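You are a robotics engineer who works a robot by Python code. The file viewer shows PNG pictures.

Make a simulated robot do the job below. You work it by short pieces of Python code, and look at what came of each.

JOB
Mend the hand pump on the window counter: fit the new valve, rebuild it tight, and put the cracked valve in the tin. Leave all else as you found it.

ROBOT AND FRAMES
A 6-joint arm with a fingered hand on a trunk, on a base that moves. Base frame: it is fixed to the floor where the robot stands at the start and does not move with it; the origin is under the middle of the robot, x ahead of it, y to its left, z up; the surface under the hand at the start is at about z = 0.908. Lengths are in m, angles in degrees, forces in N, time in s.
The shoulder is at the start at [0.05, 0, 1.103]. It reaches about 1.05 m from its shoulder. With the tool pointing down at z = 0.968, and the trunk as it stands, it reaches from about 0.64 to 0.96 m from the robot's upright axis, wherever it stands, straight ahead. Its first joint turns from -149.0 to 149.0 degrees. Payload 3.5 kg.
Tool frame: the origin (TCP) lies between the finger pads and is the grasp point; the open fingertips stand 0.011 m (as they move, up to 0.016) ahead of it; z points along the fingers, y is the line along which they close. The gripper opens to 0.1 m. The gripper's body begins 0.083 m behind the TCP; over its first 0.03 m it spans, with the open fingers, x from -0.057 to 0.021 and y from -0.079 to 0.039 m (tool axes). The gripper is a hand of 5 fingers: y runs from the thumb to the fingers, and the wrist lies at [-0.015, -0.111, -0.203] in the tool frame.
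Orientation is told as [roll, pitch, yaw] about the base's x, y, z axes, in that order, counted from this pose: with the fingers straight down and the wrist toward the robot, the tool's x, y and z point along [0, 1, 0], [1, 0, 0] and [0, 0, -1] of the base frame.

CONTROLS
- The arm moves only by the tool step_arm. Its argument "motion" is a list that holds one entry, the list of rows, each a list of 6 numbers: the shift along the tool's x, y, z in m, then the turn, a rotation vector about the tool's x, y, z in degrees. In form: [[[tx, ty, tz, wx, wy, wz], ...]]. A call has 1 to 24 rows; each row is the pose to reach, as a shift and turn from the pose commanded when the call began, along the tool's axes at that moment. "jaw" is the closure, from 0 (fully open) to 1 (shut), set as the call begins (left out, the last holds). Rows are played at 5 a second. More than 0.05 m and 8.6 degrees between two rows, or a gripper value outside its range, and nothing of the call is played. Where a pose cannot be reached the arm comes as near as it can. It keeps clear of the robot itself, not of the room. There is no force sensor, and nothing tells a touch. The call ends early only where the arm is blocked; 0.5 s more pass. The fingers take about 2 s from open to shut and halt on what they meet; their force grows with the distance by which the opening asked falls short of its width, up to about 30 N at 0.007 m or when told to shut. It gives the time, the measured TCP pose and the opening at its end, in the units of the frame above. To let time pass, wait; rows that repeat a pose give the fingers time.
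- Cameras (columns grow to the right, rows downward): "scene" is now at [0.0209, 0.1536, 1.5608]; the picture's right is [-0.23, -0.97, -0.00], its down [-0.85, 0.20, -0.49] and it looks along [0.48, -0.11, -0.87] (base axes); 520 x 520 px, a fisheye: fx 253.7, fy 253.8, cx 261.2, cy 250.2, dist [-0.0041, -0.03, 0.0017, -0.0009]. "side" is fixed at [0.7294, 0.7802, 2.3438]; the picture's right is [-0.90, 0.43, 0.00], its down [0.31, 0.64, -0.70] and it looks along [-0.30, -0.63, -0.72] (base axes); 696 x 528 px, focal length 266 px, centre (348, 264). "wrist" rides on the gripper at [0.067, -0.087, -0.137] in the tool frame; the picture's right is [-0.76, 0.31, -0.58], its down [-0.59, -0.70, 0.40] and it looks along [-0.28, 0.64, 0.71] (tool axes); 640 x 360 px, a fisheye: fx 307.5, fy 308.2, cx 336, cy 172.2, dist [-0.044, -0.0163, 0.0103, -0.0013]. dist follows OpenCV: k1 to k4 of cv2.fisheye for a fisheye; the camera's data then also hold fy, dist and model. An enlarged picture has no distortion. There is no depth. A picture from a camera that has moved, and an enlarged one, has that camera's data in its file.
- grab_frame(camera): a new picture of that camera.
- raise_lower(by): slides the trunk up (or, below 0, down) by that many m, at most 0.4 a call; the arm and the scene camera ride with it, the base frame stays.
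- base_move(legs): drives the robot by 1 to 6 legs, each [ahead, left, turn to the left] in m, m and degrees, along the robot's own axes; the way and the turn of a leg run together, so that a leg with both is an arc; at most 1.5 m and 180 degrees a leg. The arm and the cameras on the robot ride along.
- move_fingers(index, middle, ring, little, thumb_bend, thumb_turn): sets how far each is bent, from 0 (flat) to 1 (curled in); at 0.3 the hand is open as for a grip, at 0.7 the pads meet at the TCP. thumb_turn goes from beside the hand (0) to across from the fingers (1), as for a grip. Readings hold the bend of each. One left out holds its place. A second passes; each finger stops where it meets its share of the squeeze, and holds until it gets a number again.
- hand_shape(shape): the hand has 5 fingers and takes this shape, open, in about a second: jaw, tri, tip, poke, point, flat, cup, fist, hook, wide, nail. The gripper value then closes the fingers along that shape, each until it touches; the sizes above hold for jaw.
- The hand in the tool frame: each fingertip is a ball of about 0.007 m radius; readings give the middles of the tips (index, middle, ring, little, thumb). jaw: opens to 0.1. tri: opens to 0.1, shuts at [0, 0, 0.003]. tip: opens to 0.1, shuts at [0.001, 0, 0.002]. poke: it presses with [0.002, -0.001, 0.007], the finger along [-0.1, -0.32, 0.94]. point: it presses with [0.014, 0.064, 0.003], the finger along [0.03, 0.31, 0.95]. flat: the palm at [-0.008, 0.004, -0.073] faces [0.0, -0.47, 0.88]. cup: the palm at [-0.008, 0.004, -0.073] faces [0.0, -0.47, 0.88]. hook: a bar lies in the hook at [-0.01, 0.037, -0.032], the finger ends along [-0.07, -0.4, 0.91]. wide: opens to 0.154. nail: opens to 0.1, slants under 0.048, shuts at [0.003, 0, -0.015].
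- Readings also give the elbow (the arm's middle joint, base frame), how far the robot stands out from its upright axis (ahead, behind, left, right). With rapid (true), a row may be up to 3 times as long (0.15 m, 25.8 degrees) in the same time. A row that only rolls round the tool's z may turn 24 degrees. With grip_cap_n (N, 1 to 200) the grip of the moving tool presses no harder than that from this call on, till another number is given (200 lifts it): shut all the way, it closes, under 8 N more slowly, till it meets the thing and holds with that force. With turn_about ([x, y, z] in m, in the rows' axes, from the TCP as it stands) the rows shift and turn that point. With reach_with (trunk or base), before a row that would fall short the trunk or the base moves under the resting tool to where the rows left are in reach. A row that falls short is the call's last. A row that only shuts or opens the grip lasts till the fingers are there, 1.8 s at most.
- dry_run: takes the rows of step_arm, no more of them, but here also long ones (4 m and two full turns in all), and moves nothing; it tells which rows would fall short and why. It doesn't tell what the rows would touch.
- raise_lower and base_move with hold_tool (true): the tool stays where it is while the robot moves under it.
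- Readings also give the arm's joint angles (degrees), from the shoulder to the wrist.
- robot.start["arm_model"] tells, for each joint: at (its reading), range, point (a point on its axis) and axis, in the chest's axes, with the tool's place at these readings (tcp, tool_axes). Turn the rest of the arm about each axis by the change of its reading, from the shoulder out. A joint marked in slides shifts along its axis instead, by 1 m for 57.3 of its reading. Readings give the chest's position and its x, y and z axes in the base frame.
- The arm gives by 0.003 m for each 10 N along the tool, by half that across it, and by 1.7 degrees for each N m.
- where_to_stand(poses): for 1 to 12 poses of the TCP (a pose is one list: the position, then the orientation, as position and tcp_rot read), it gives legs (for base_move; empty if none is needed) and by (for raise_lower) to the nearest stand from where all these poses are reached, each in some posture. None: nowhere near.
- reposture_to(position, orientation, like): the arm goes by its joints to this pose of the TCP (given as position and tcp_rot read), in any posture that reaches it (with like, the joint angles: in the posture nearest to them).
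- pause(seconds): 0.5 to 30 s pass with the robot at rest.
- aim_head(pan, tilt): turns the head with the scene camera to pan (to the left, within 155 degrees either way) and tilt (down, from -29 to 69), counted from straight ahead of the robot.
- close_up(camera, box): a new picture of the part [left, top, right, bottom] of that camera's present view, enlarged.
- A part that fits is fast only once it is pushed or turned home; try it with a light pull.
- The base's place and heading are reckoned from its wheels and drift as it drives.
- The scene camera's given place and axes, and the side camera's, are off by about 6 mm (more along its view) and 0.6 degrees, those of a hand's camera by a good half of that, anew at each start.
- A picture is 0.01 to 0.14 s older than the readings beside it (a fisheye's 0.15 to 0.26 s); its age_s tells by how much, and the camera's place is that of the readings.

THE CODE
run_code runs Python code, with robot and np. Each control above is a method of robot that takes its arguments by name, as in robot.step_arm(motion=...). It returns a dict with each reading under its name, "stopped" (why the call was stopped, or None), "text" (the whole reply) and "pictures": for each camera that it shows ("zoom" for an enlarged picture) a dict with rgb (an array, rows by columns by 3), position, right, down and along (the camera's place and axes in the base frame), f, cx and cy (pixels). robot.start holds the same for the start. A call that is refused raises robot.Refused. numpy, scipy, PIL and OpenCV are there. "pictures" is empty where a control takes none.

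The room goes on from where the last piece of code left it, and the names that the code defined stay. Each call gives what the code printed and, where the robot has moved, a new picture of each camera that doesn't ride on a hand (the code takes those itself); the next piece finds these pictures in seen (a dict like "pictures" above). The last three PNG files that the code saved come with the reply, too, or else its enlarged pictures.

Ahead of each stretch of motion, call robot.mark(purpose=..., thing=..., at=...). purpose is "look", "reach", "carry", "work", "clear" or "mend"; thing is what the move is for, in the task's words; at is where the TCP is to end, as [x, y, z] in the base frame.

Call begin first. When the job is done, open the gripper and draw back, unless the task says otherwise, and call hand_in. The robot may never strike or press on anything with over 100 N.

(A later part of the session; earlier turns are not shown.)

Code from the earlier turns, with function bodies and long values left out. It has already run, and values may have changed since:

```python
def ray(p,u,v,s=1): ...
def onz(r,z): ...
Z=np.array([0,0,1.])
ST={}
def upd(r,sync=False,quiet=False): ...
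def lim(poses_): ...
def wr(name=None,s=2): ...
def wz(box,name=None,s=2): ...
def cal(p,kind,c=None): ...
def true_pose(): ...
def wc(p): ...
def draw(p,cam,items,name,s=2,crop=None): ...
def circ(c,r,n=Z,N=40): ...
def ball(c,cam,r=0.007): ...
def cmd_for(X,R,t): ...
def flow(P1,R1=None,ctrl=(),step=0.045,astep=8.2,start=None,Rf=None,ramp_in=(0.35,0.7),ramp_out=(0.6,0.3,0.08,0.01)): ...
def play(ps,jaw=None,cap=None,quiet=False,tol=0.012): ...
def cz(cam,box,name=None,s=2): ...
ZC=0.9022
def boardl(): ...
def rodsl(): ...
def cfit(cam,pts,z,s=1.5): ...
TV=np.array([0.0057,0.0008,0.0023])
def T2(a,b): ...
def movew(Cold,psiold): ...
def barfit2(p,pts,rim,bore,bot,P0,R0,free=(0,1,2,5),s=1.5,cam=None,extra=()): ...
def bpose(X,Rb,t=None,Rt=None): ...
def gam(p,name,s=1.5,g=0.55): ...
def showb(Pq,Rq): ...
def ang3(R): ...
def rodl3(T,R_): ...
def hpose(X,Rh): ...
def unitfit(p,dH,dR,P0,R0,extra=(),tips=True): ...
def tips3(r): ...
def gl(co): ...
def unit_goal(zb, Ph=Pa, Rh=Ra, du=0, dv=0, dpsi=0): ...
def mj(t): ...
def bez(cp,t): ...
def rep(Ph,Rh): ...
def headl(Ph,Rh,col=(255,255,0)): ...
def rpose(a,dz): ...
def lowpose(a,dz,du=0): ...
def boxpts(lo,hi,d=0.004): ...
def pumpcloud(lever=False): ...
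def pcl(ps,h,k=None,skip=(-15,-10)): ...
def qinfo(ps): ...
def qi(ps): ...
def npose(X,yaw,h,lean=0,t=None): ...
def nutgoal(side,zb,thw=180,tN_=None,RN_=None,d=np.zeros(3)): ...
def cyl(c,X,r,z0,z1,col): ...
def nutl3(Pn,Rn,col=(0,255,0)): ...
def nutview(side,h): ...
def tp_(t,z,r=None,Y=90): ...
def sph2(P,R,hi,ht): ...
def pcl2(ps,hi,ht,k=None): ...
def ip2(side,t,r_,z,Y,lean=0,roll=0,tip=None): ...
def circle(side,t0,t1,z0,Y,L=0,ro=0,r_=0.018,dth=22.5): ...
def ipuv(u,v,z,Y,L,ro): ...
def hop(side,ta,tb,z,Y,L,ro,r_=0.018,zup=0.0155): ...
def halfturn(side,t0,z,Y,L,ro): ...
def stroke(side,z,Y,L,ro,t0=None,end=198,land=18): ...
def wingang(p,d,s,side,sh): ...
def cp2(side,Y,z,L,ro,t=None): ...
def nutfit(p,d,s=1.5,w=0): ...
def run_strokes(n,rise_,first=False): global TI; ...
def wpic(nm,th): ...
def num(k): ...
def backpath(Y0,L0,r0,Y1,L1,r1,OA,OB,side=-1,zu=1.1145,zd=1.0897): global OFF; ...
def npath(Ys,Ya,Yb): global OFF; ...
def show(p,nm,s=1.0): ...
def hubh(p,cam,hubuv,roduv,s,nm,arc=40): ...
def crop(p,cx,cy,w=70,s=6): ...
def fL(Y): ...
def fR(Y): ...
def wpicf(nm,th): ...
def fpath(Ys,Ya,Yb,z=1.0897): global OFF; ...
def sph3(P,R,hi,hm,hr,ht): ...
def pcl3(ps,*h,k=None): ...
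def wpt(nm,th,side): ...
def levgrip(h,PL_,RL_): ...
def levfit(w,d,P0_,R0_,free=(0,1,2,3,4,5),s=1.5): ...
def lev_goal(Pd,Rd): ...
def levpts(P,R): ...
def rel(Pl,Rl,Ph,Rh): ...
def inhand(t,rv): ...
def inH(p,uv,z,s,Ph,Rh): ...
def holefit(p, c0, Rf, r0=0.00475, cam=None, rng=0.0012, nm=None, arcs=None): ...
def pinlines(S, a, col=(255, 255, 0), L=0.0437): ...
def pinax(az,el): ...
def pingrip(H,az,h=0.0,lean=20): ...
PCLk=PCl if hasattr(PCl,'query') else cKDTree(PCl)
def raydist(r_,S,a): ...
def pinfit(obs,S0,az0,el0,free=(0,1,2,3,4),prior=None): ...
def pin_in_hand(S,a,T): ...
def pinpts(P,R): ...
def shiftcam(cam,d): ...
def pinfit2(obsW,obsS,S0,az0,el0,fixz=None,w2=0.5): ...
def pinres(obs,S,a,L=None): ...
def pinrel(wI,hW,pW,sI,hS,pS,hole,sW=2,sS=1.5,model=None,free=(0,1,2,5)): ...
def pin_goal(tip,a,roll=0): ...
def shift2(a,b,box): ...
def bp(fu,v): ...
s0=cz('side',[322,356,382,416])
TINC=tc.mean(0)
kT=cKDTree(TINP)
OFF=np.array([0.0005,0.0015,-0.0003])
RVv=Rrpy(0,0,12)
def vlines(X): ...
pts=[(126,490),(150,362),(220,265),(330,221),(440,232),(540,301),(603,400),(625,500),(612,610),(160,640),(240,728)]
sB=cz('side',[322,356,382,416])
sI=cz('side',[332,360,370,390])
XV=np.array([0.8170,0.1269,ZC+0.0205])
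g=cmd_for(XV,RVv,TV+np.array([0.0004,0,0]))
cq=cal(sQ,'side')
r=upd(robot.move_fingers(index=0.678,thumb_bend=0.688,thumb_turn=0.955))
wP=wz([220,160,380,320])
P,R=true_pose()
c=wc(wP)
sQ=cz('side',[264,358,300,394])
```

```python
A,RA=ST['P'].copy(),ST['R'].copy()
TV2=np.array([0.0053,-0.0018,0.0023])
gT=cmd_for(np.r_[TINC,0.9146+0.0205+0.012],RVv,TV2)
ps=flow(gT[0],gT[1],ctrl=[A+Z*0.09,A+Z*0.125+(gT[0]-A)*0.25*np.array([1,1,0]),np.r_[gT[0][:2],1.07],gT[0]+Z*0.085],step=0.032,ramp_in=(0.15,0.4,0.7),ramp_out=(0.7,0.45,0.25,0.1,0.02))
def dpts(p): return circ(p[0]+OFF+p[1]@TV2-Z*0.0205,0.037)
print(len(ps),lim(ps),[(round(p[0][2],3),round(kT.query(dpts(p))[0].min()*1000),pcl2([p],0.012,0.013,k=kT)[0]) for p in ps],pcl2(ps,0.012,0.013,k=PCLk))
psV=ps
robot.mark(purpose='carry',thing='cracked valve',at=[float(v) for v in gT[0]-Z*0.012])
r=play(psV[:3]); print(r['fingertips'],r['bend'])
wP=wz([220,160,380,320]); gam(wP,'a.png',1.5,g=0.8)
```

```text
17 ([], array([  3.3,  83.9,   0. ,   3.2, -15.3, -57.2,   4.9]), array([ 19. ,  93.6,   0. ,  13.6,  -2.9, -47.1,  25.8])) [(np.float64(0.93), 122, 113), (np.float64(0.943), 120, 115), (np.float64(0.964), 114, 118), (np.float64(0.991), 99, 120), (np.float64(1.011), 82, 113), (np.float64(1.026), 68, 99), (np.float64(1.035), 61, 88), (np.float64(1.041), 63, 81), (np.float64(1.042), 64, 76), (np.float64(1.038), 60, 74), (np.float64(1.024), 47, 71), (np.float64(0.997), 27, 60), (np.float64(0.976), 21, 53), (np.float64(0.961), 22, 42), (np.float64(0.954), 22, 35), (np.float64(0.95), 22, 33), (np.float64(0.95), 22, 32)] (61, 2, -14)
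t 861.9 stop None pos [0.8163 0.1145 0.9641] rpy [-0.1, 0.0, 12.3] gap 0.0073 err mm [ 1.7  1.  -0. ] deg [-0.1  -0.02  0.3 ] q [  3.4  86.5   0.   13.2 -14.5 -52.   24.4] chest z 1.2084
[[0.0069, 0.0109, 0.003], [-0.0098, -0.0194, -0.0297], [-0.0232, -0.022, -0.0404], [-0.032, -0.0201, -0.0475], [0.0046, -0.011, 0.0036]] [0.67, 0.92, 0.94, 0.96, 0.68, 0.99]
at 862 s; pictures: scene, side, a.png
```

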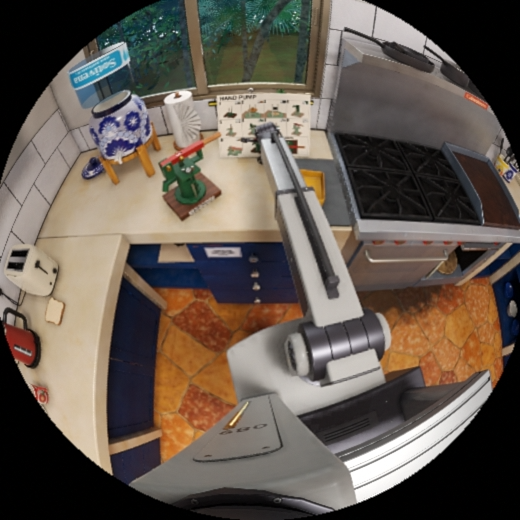

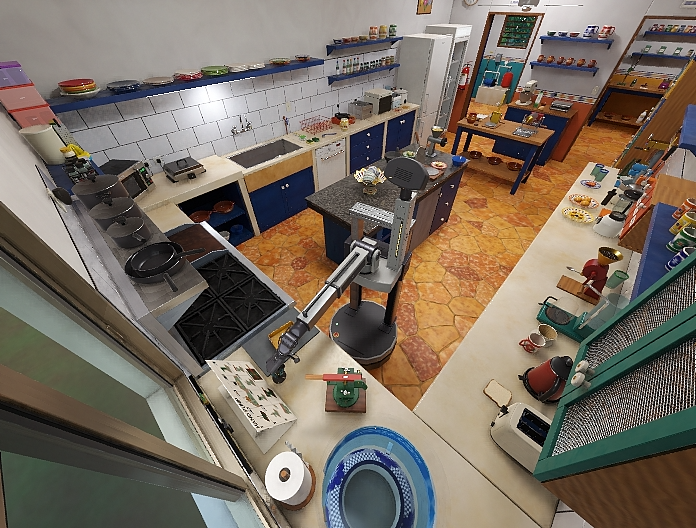

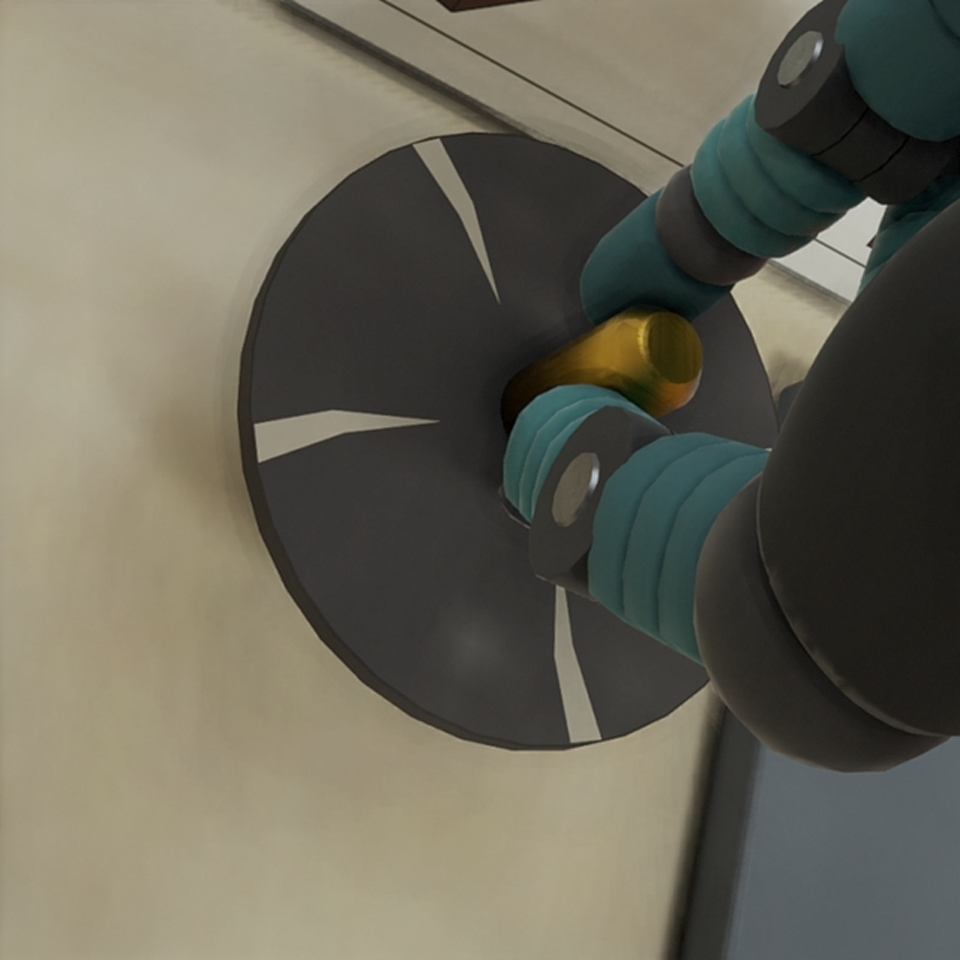

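```python
ps=psV[3:-4]; e=ps[-1]; gF=(gT[0]-Z*0.0115,gT[1])
d=gF[0]-e[0]
ps=ps+[(e[0]+d*t,gF[1]) for t in (0.38,0.64,0.82,0.93,0.985,1.0,1.0)]
print([round(p[0][2],4) for p in ps])
r=play(ps); print(r['fingertips'],r['bend'])
wP=wz([190,130,410,350]); gam(wP,'a.png',1.5,g=0.8)
sQ=cz('side',[262,312,310,360]); gam(sQ,'b.png',1.5,g=0.8)
```

```text
[np.float64(0.9911), np.float64(1.0114), np.float64(1.0256), np.float64(1.0352), np.float64(1.0408), np.float64(1.0424), np.float64(1.0382), np.float64(1.0243), np.float64(0.9975), np.float64(0.9756), np.float64(0.9614), np.float64(0.9517), np.float64(0.945), np.float64(0.9408), np.float64(0.9388), np.float64(0.9382), np.float64(0.9382)]
t 865.4 stop None pos [ 0.7241 -0.1059  0.9391] rpy [-0.1, -0.1, 12.3] gap 0.0072 err mm [0.9 2.4 0.9] deg [-0.08 -0.12  0.3 ] q [ 18.8  82.8   0.    3.5  -3.1 -45.8   5. ] chest z 1.2095
[[0.0069, 0.0109, 0.003], [-0.0098, -0.0194, -0.0297], [-0.0232, -0.022, -0.0404], [-0.032, -0.0201, -0.0475], [0.0046, -0.011, 0.0036]] [0.67, 0.92, 0.94, 0.96, 0.68, 0.99]
at 865 s; pictures: scene, side, a.png, b.png
```

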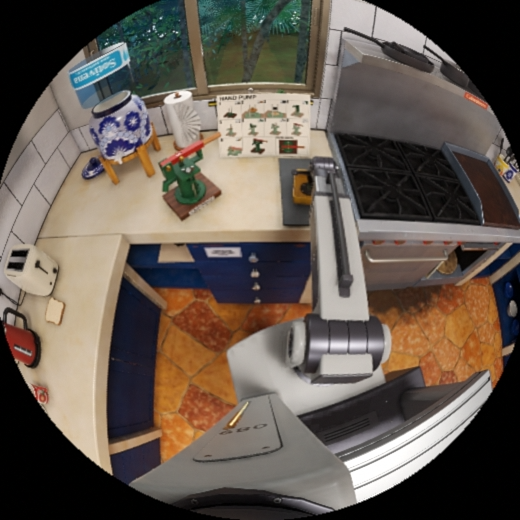

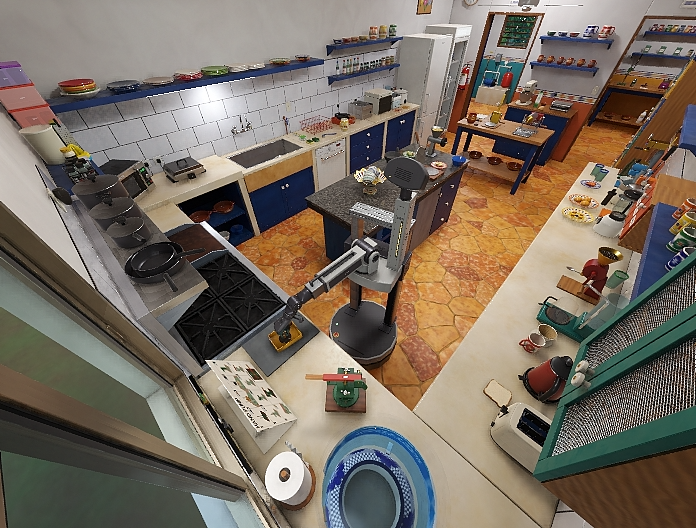

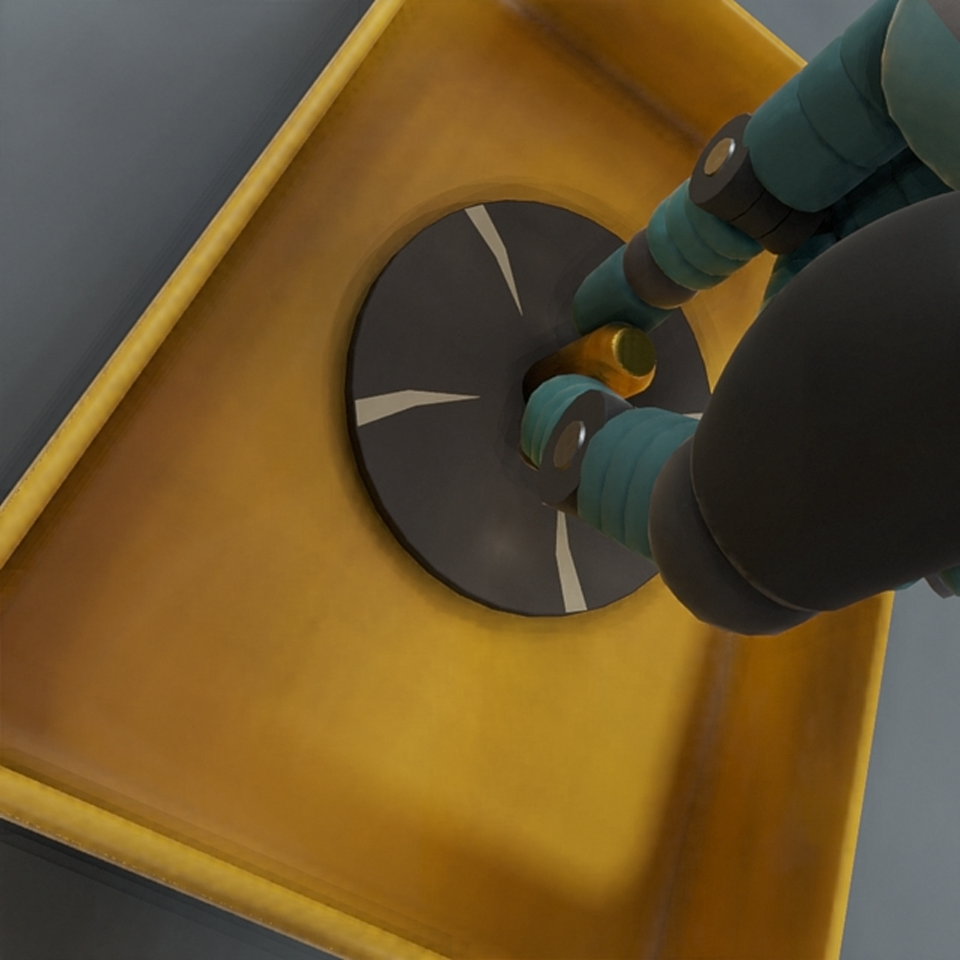

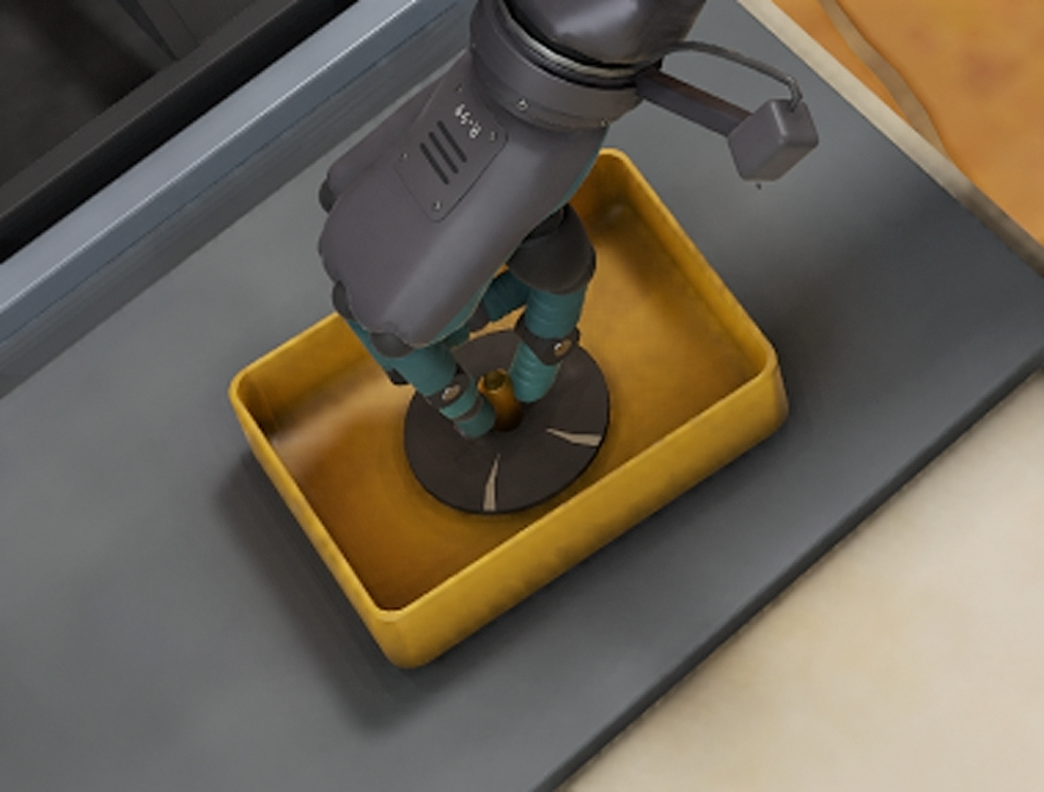

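```python
robot.mark(purpose='clear',thing='cracked valve',at=[float(v) for v in ST['P']+np.array([-0.03,-0.01,0.19])])
r=upd(robot.move_fingers(index=0.585,thumb_bend=0.60,thumb_turn=0.955)); print(r['fingertips'],r['bend'])
wP=wz([190,130,410,350]); gam(wP,'a.png',1.5,g=0.8)
A,RA=ST['P'].copy(),ST['R'].copy()
for E in (A+np.array([-0.03,-0.01,0.19]),A+np.array([-0.02,-0.08,0.22]),A+np.array([0,0,0.2])):
    ps=flow(E,RA,ctrl=[A+Z*0.12],step=0.04)
    print(E,len(ps),lim(ps))
```

```text
t 866.6 stop None pos [ 0.7249 -0.1084  0.9382] rpy [-0.1, 0.0, 12.3] gap 0.0291 err mm [ 1.7 -0.1 -0. ] deg [-0.1  -0.02  0.3 ] q [ 18.8  82.7   0.    3.5  -3.2 -45.8   5.1] chest z 1.2094
[[0.0058, 0.0221, 0.004], [-0.0098, -0.0194, -0.0297], [-0.0232, -0.022, -0.0404], [-0.032, -0.0201, -0.0475], [0.0054, -0.0218, 0.0024]] [0.57, 0.92, 0.94, 0.96, 0.6, 0.98]
[ 0.6932 -0.1183  1.1282] 9 ([], array([ 19. ,  84.1,   0. ,   2.1,  -3. , -66.6,   3.8]), array([ 19.2, 103.6,   0. ,   3.2,  -2.3, -47.2,   5.1]))
[ 0.7032 -0.1883  1.1582] 10 ([], array([ 19. ,  84.1,   0. ,   2.3,  -3. , -70. ,  -4.6]), array([ 27.3, 106.9,   0. ,   3.2,   2.9, -47.2,   5. ]))
[ 0.7232 -0.1083  1.1382] 9 ([], array([ 19. ,  84.1,   0. ,   3.1,  -3. , -66.9,   4. ]), array([ 19. , 103.8,   0. ,   4. ,  -2.4, -47.2,   5.1]))
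at 867 s; pictures: scene, side, a.png
```

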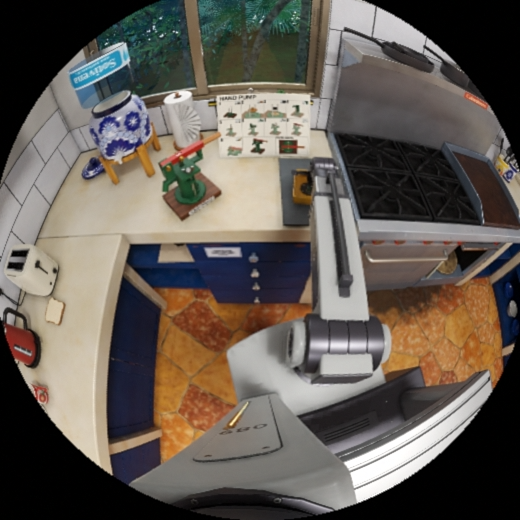

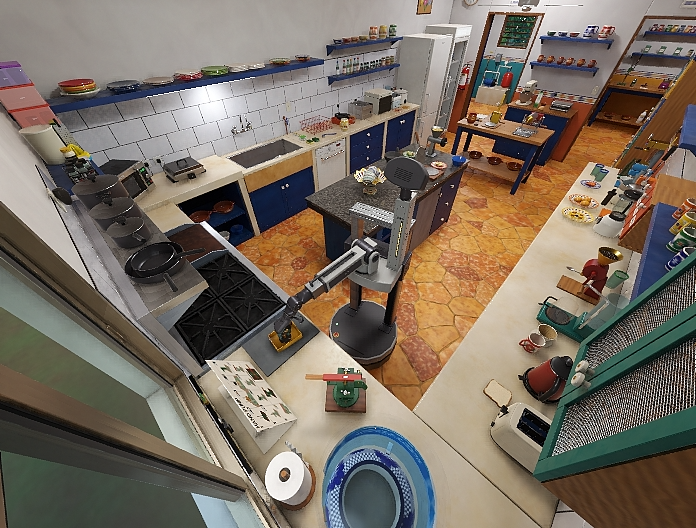

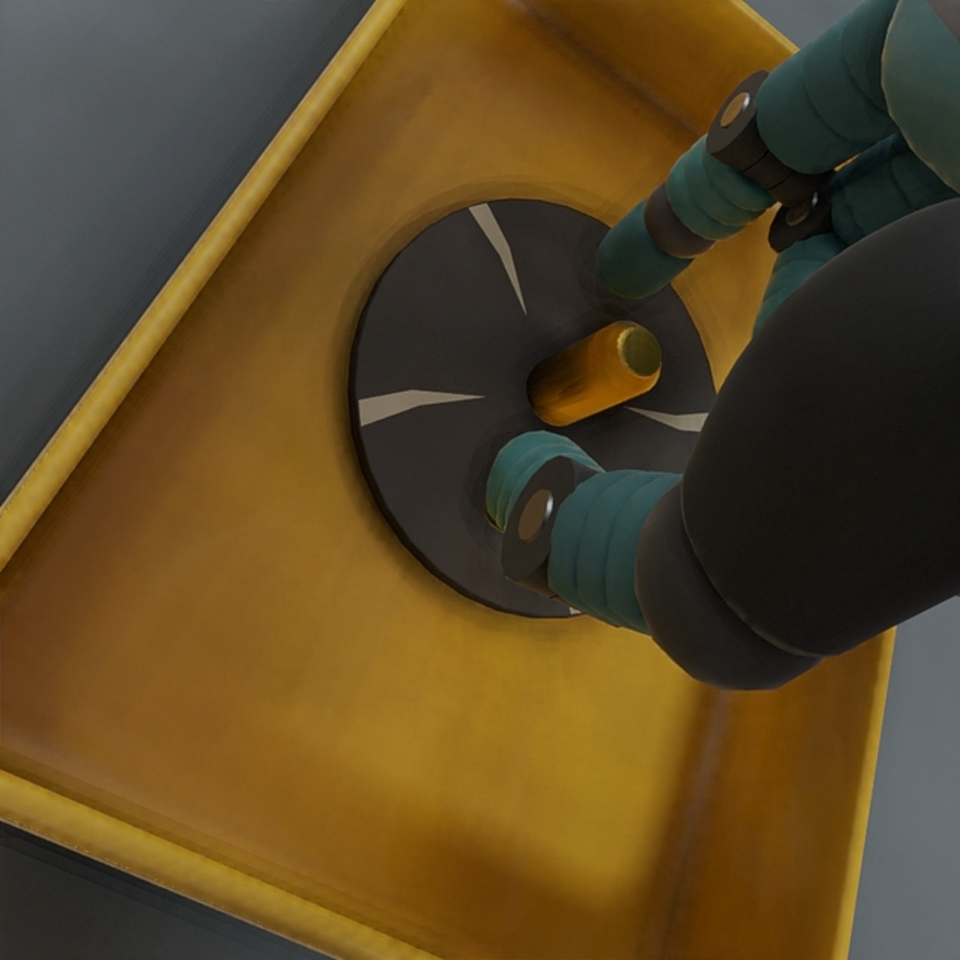

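```python
E=A+np.array([-0.05,-0.04,0.22])
ps=flow(E,RA,ctrl=[A+Z*0.14],step=0.04); print(lim(ps),[round(p[0][2],3) for p in ps])
robot.mark(purpose='clear',thing='cracked valve',at=[float(v) for v in E])
r=play(ps[:3],quiet=True)
r=play(ps[3:],jaw=0.0); print(r['shape'],r['fingertips'],r['bend'],r['finger_gap'])
sA=cz('side',[255,315,380,420]); gam(sA,'a.png',1.5,g=0.9)
cA=cz('scene',[150,125,235,225]); gam(cA,'b.png',2,g=0.8)
wA_=wr('c.png',1.5)
```

```text
([], array([ 19. ,  84.1,   0. ,   1.1,  -3. , -70.7,   0.8]), array([ 22. , 107.6,   0. ,   3.2,  -0.5, -47.2,   5.1])) [np.float64(0.952), np.float64(0.979), np.float64(1.017), np.float64(1.055), np.float64(1.092), np.float64(1.127), np.float64(1.146), np.float64(1.155), np.float64(1.158), np.float64(1.158)]
t 869.5 stop None pos [ 0.6754 -0.1464  1.1579] rpy [-0.2, 0.1, 12.2] gap 0.1001 err mm [ 2.2  1.9 -0.3] deg [-0.22  0.06  0.2 ] q [ 21.8 107.5   0.    1.3  -0.5 -70.5   0.6] chest z 1.2094
tri [[0.0096, 0.0563, -0.0001], [-0.0087, 0.0578, 0.0043], [-0.0241, -0.0168, -0.0407], [-0.0328, -0.016, -0.0478], [-0.0002, -0.0576, 0.0031]] [0.3, 0.3, 0.94, 0.96, 0.27, 0.98] 0.1001
at 870 s; pictures: scene, side, a.png, b.png, c.png
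```

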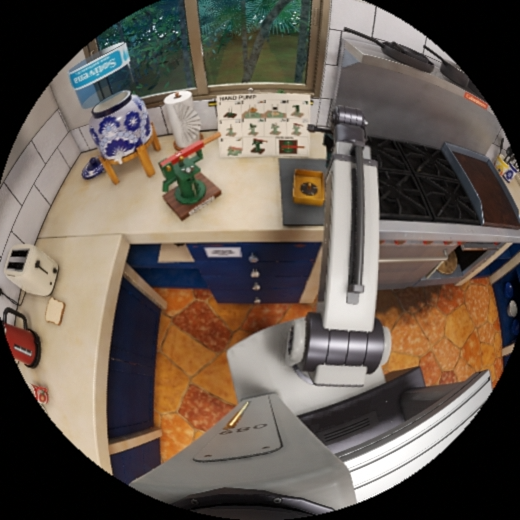

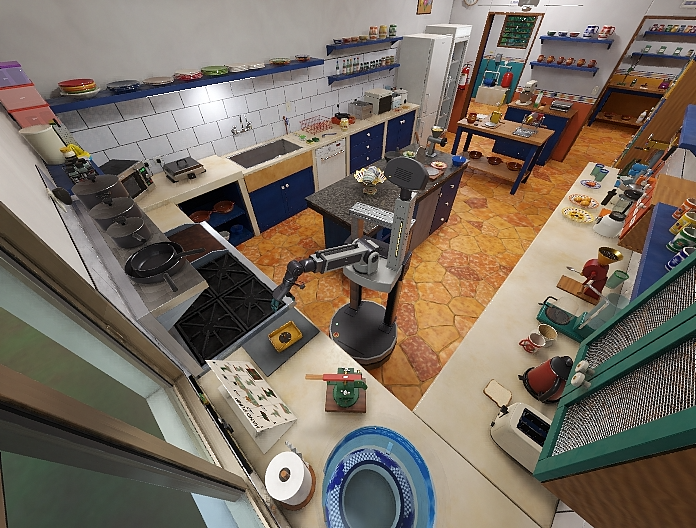

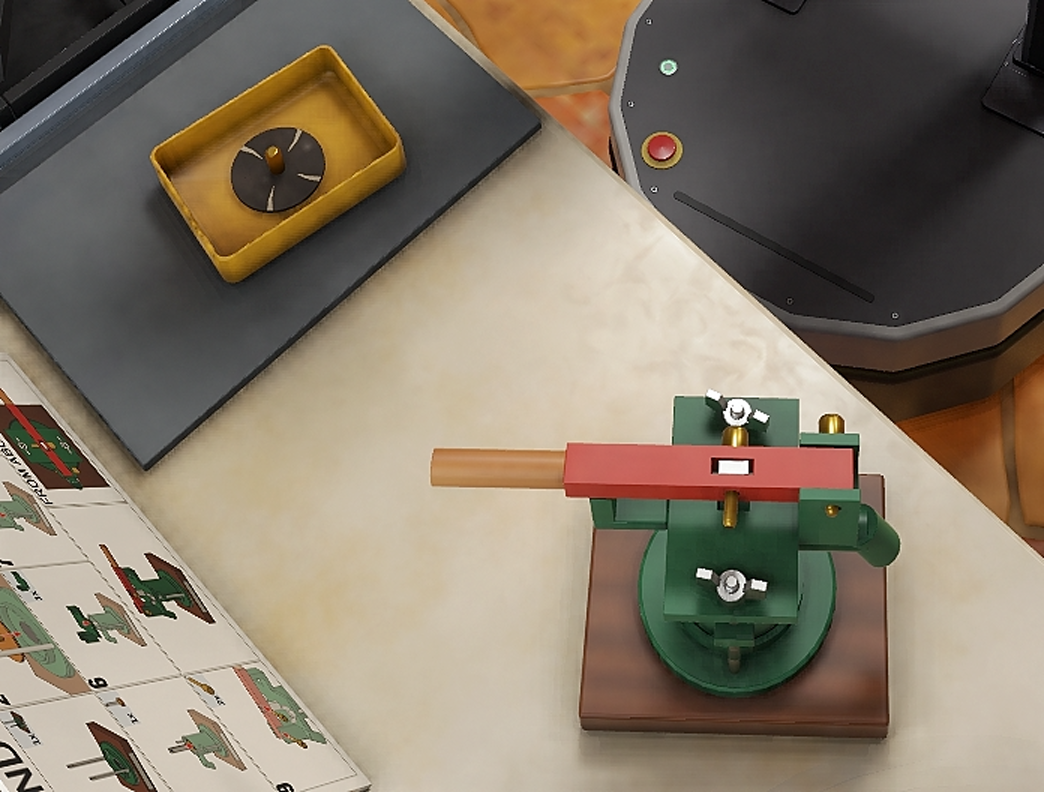

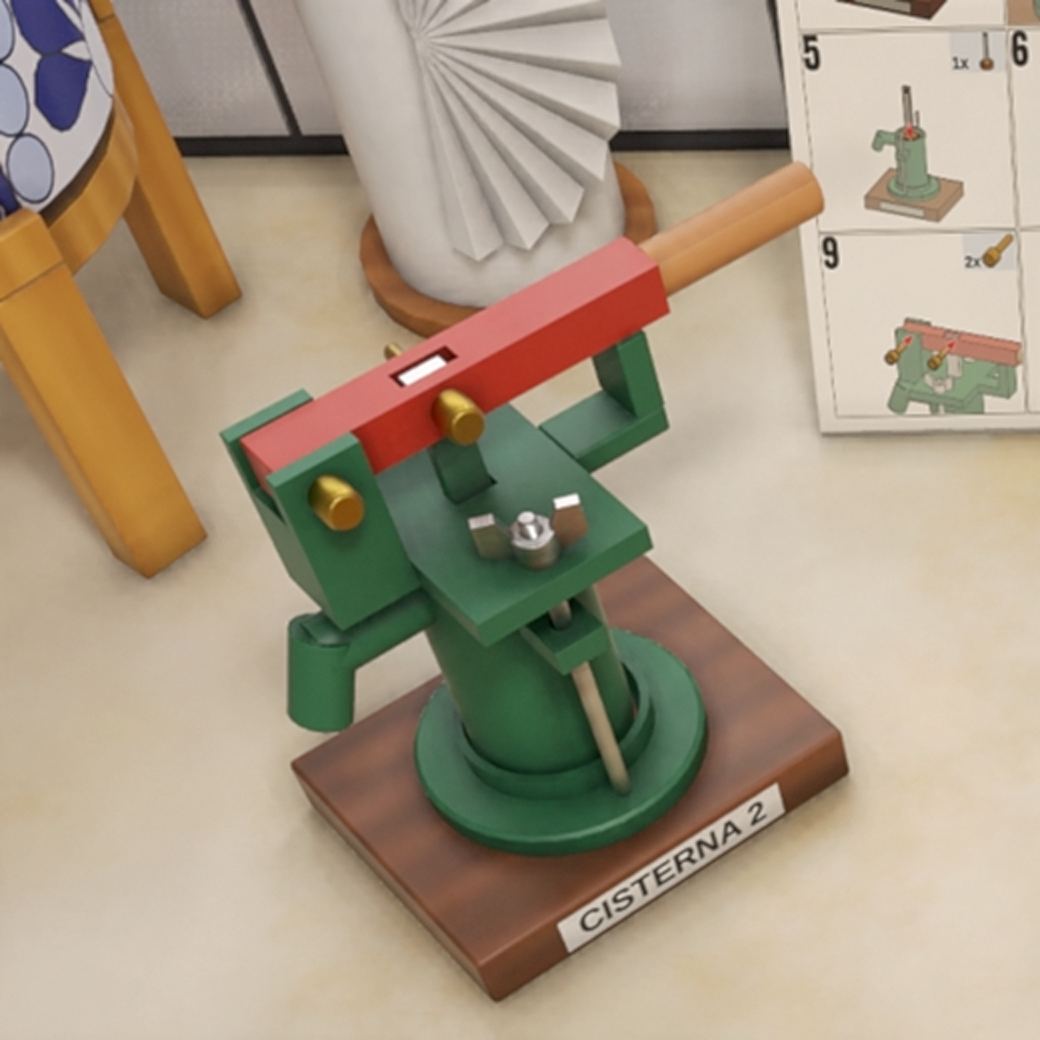

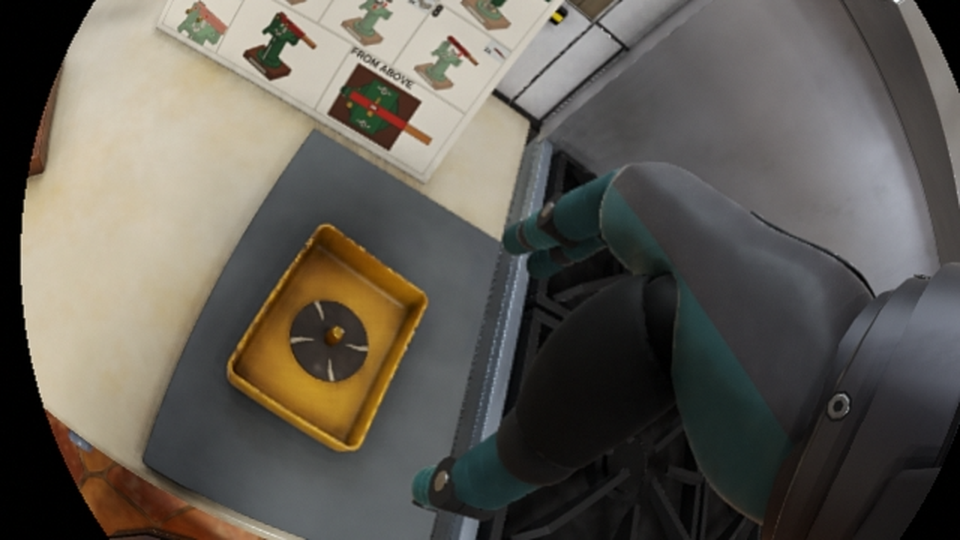

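```python
from PIL import Image
import cv2
a0=robot.start['pictures']['side']['rgb']; a1=robot.grab_frame(camera='side')['pictures']['side']['rgb']
b0=cv2.GaussianBlur(a0.astype(np.float32),(0,0),1); b1=cv2.GaussianBlur(a1.astype(np.float32),(0,0),1)
b1*=np.median(b0.reshape(-1,3),0)/np.median(b1.reshape(-1,3),0)
d=np.abs(b0-b1).max(2)
Image.fromarray(np.clip(d*4,0,255).astype(np.uint8)).resize((1392,1056)).save('a.png')
crop=lambda a: np.array(Image.fromarray(a[300:470,190:430]).resize((720,510),Image.BICUBIC))
Image.fromarray(np.vstack([crop(a0),crop(a1)])).save('b.png')
sI=cz('side',[332,360,370,402]); gam(sI,'c.png',1.5,g=0.8)
```

```text
at 870 s; pictures: a.png, b.png, c.png
```

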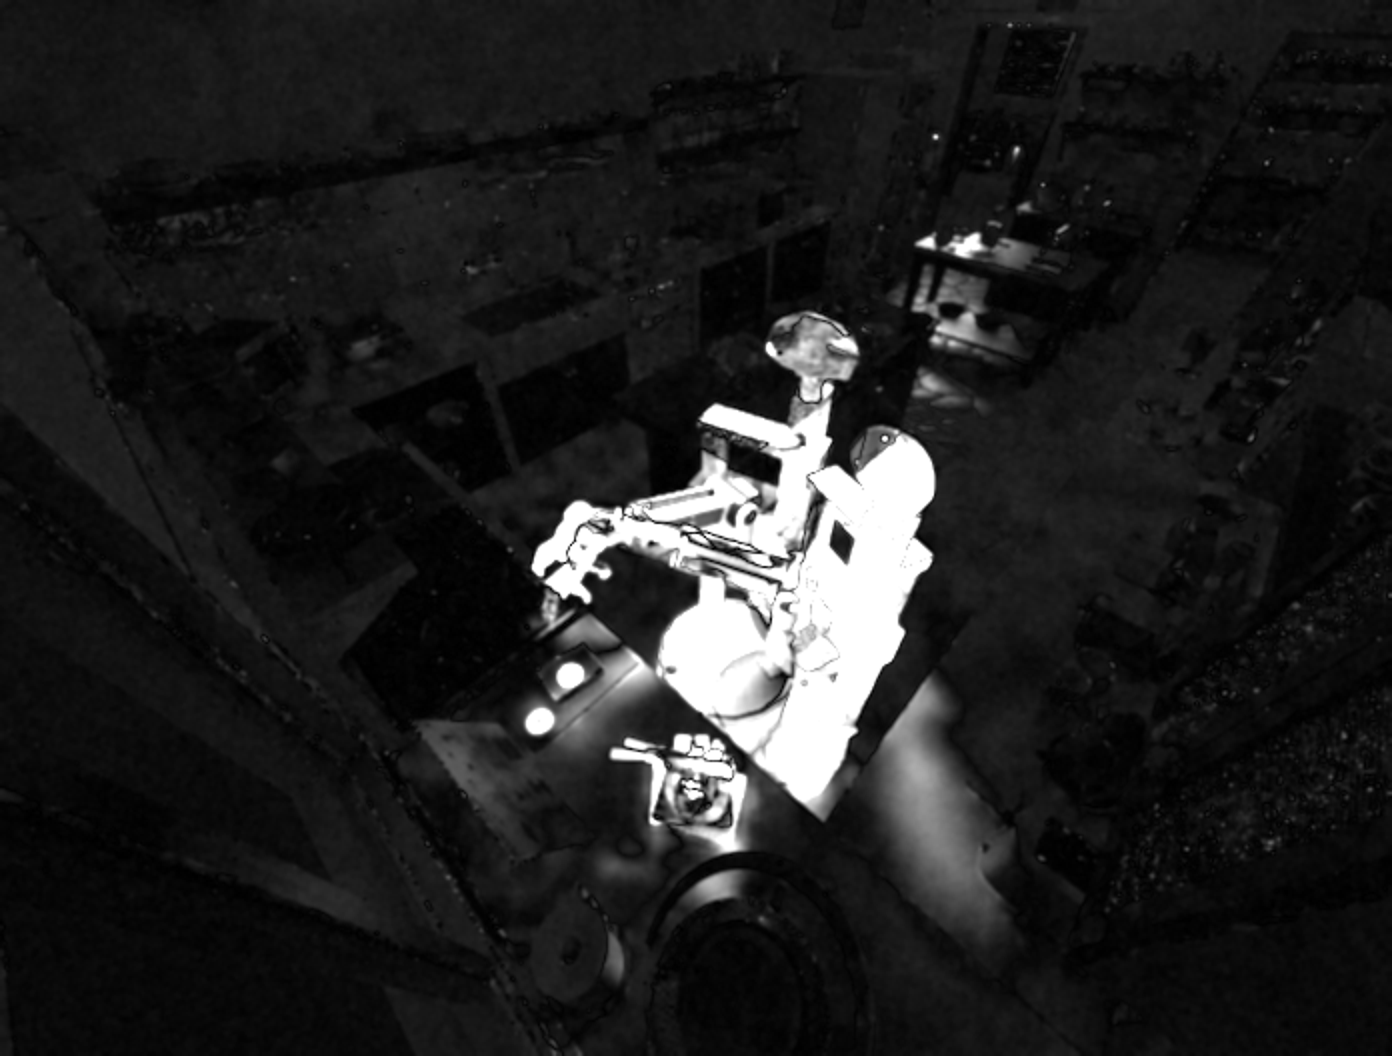

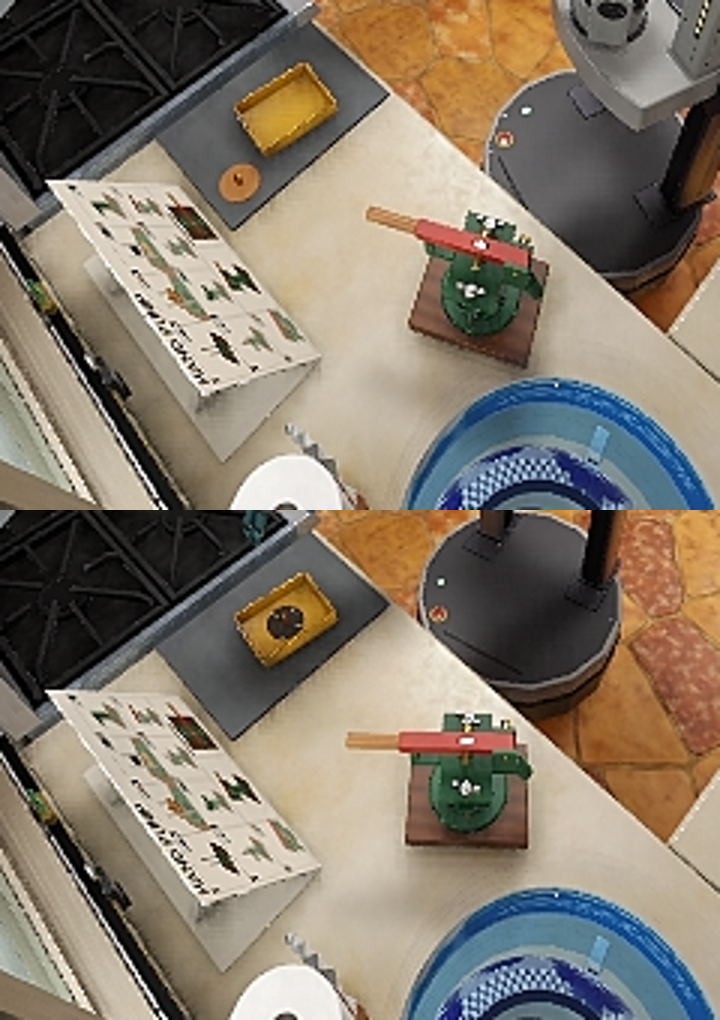

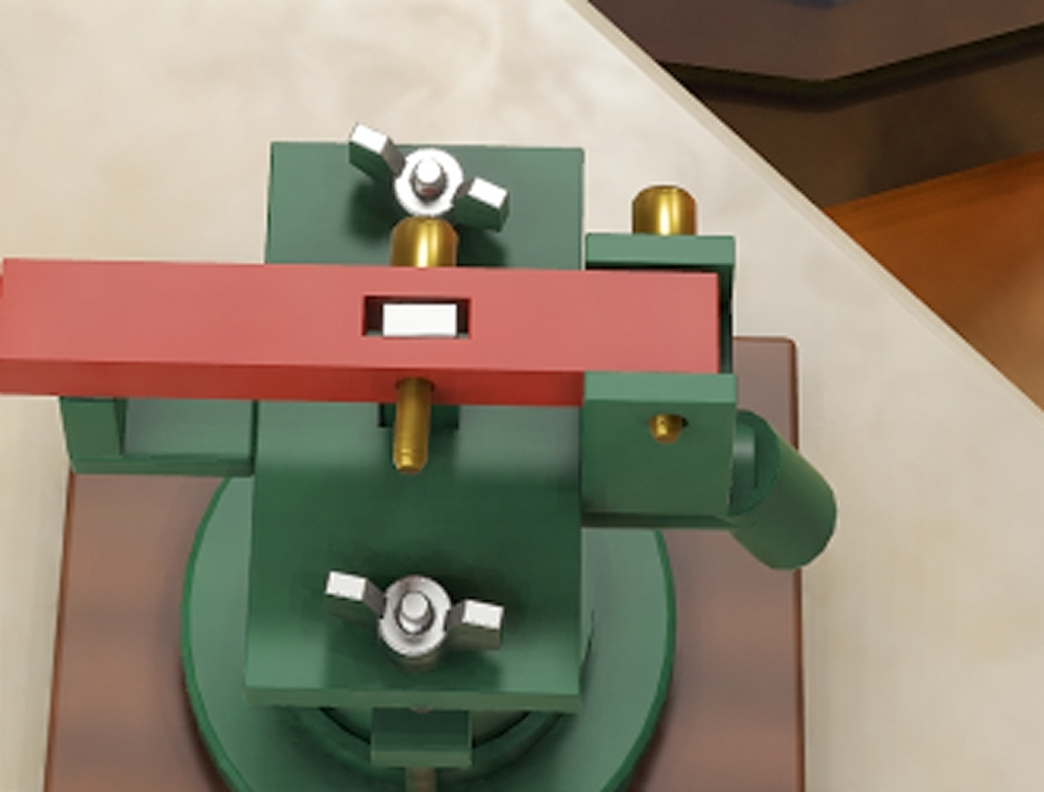

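Request:
hand_in()

```text
Handed in.
```

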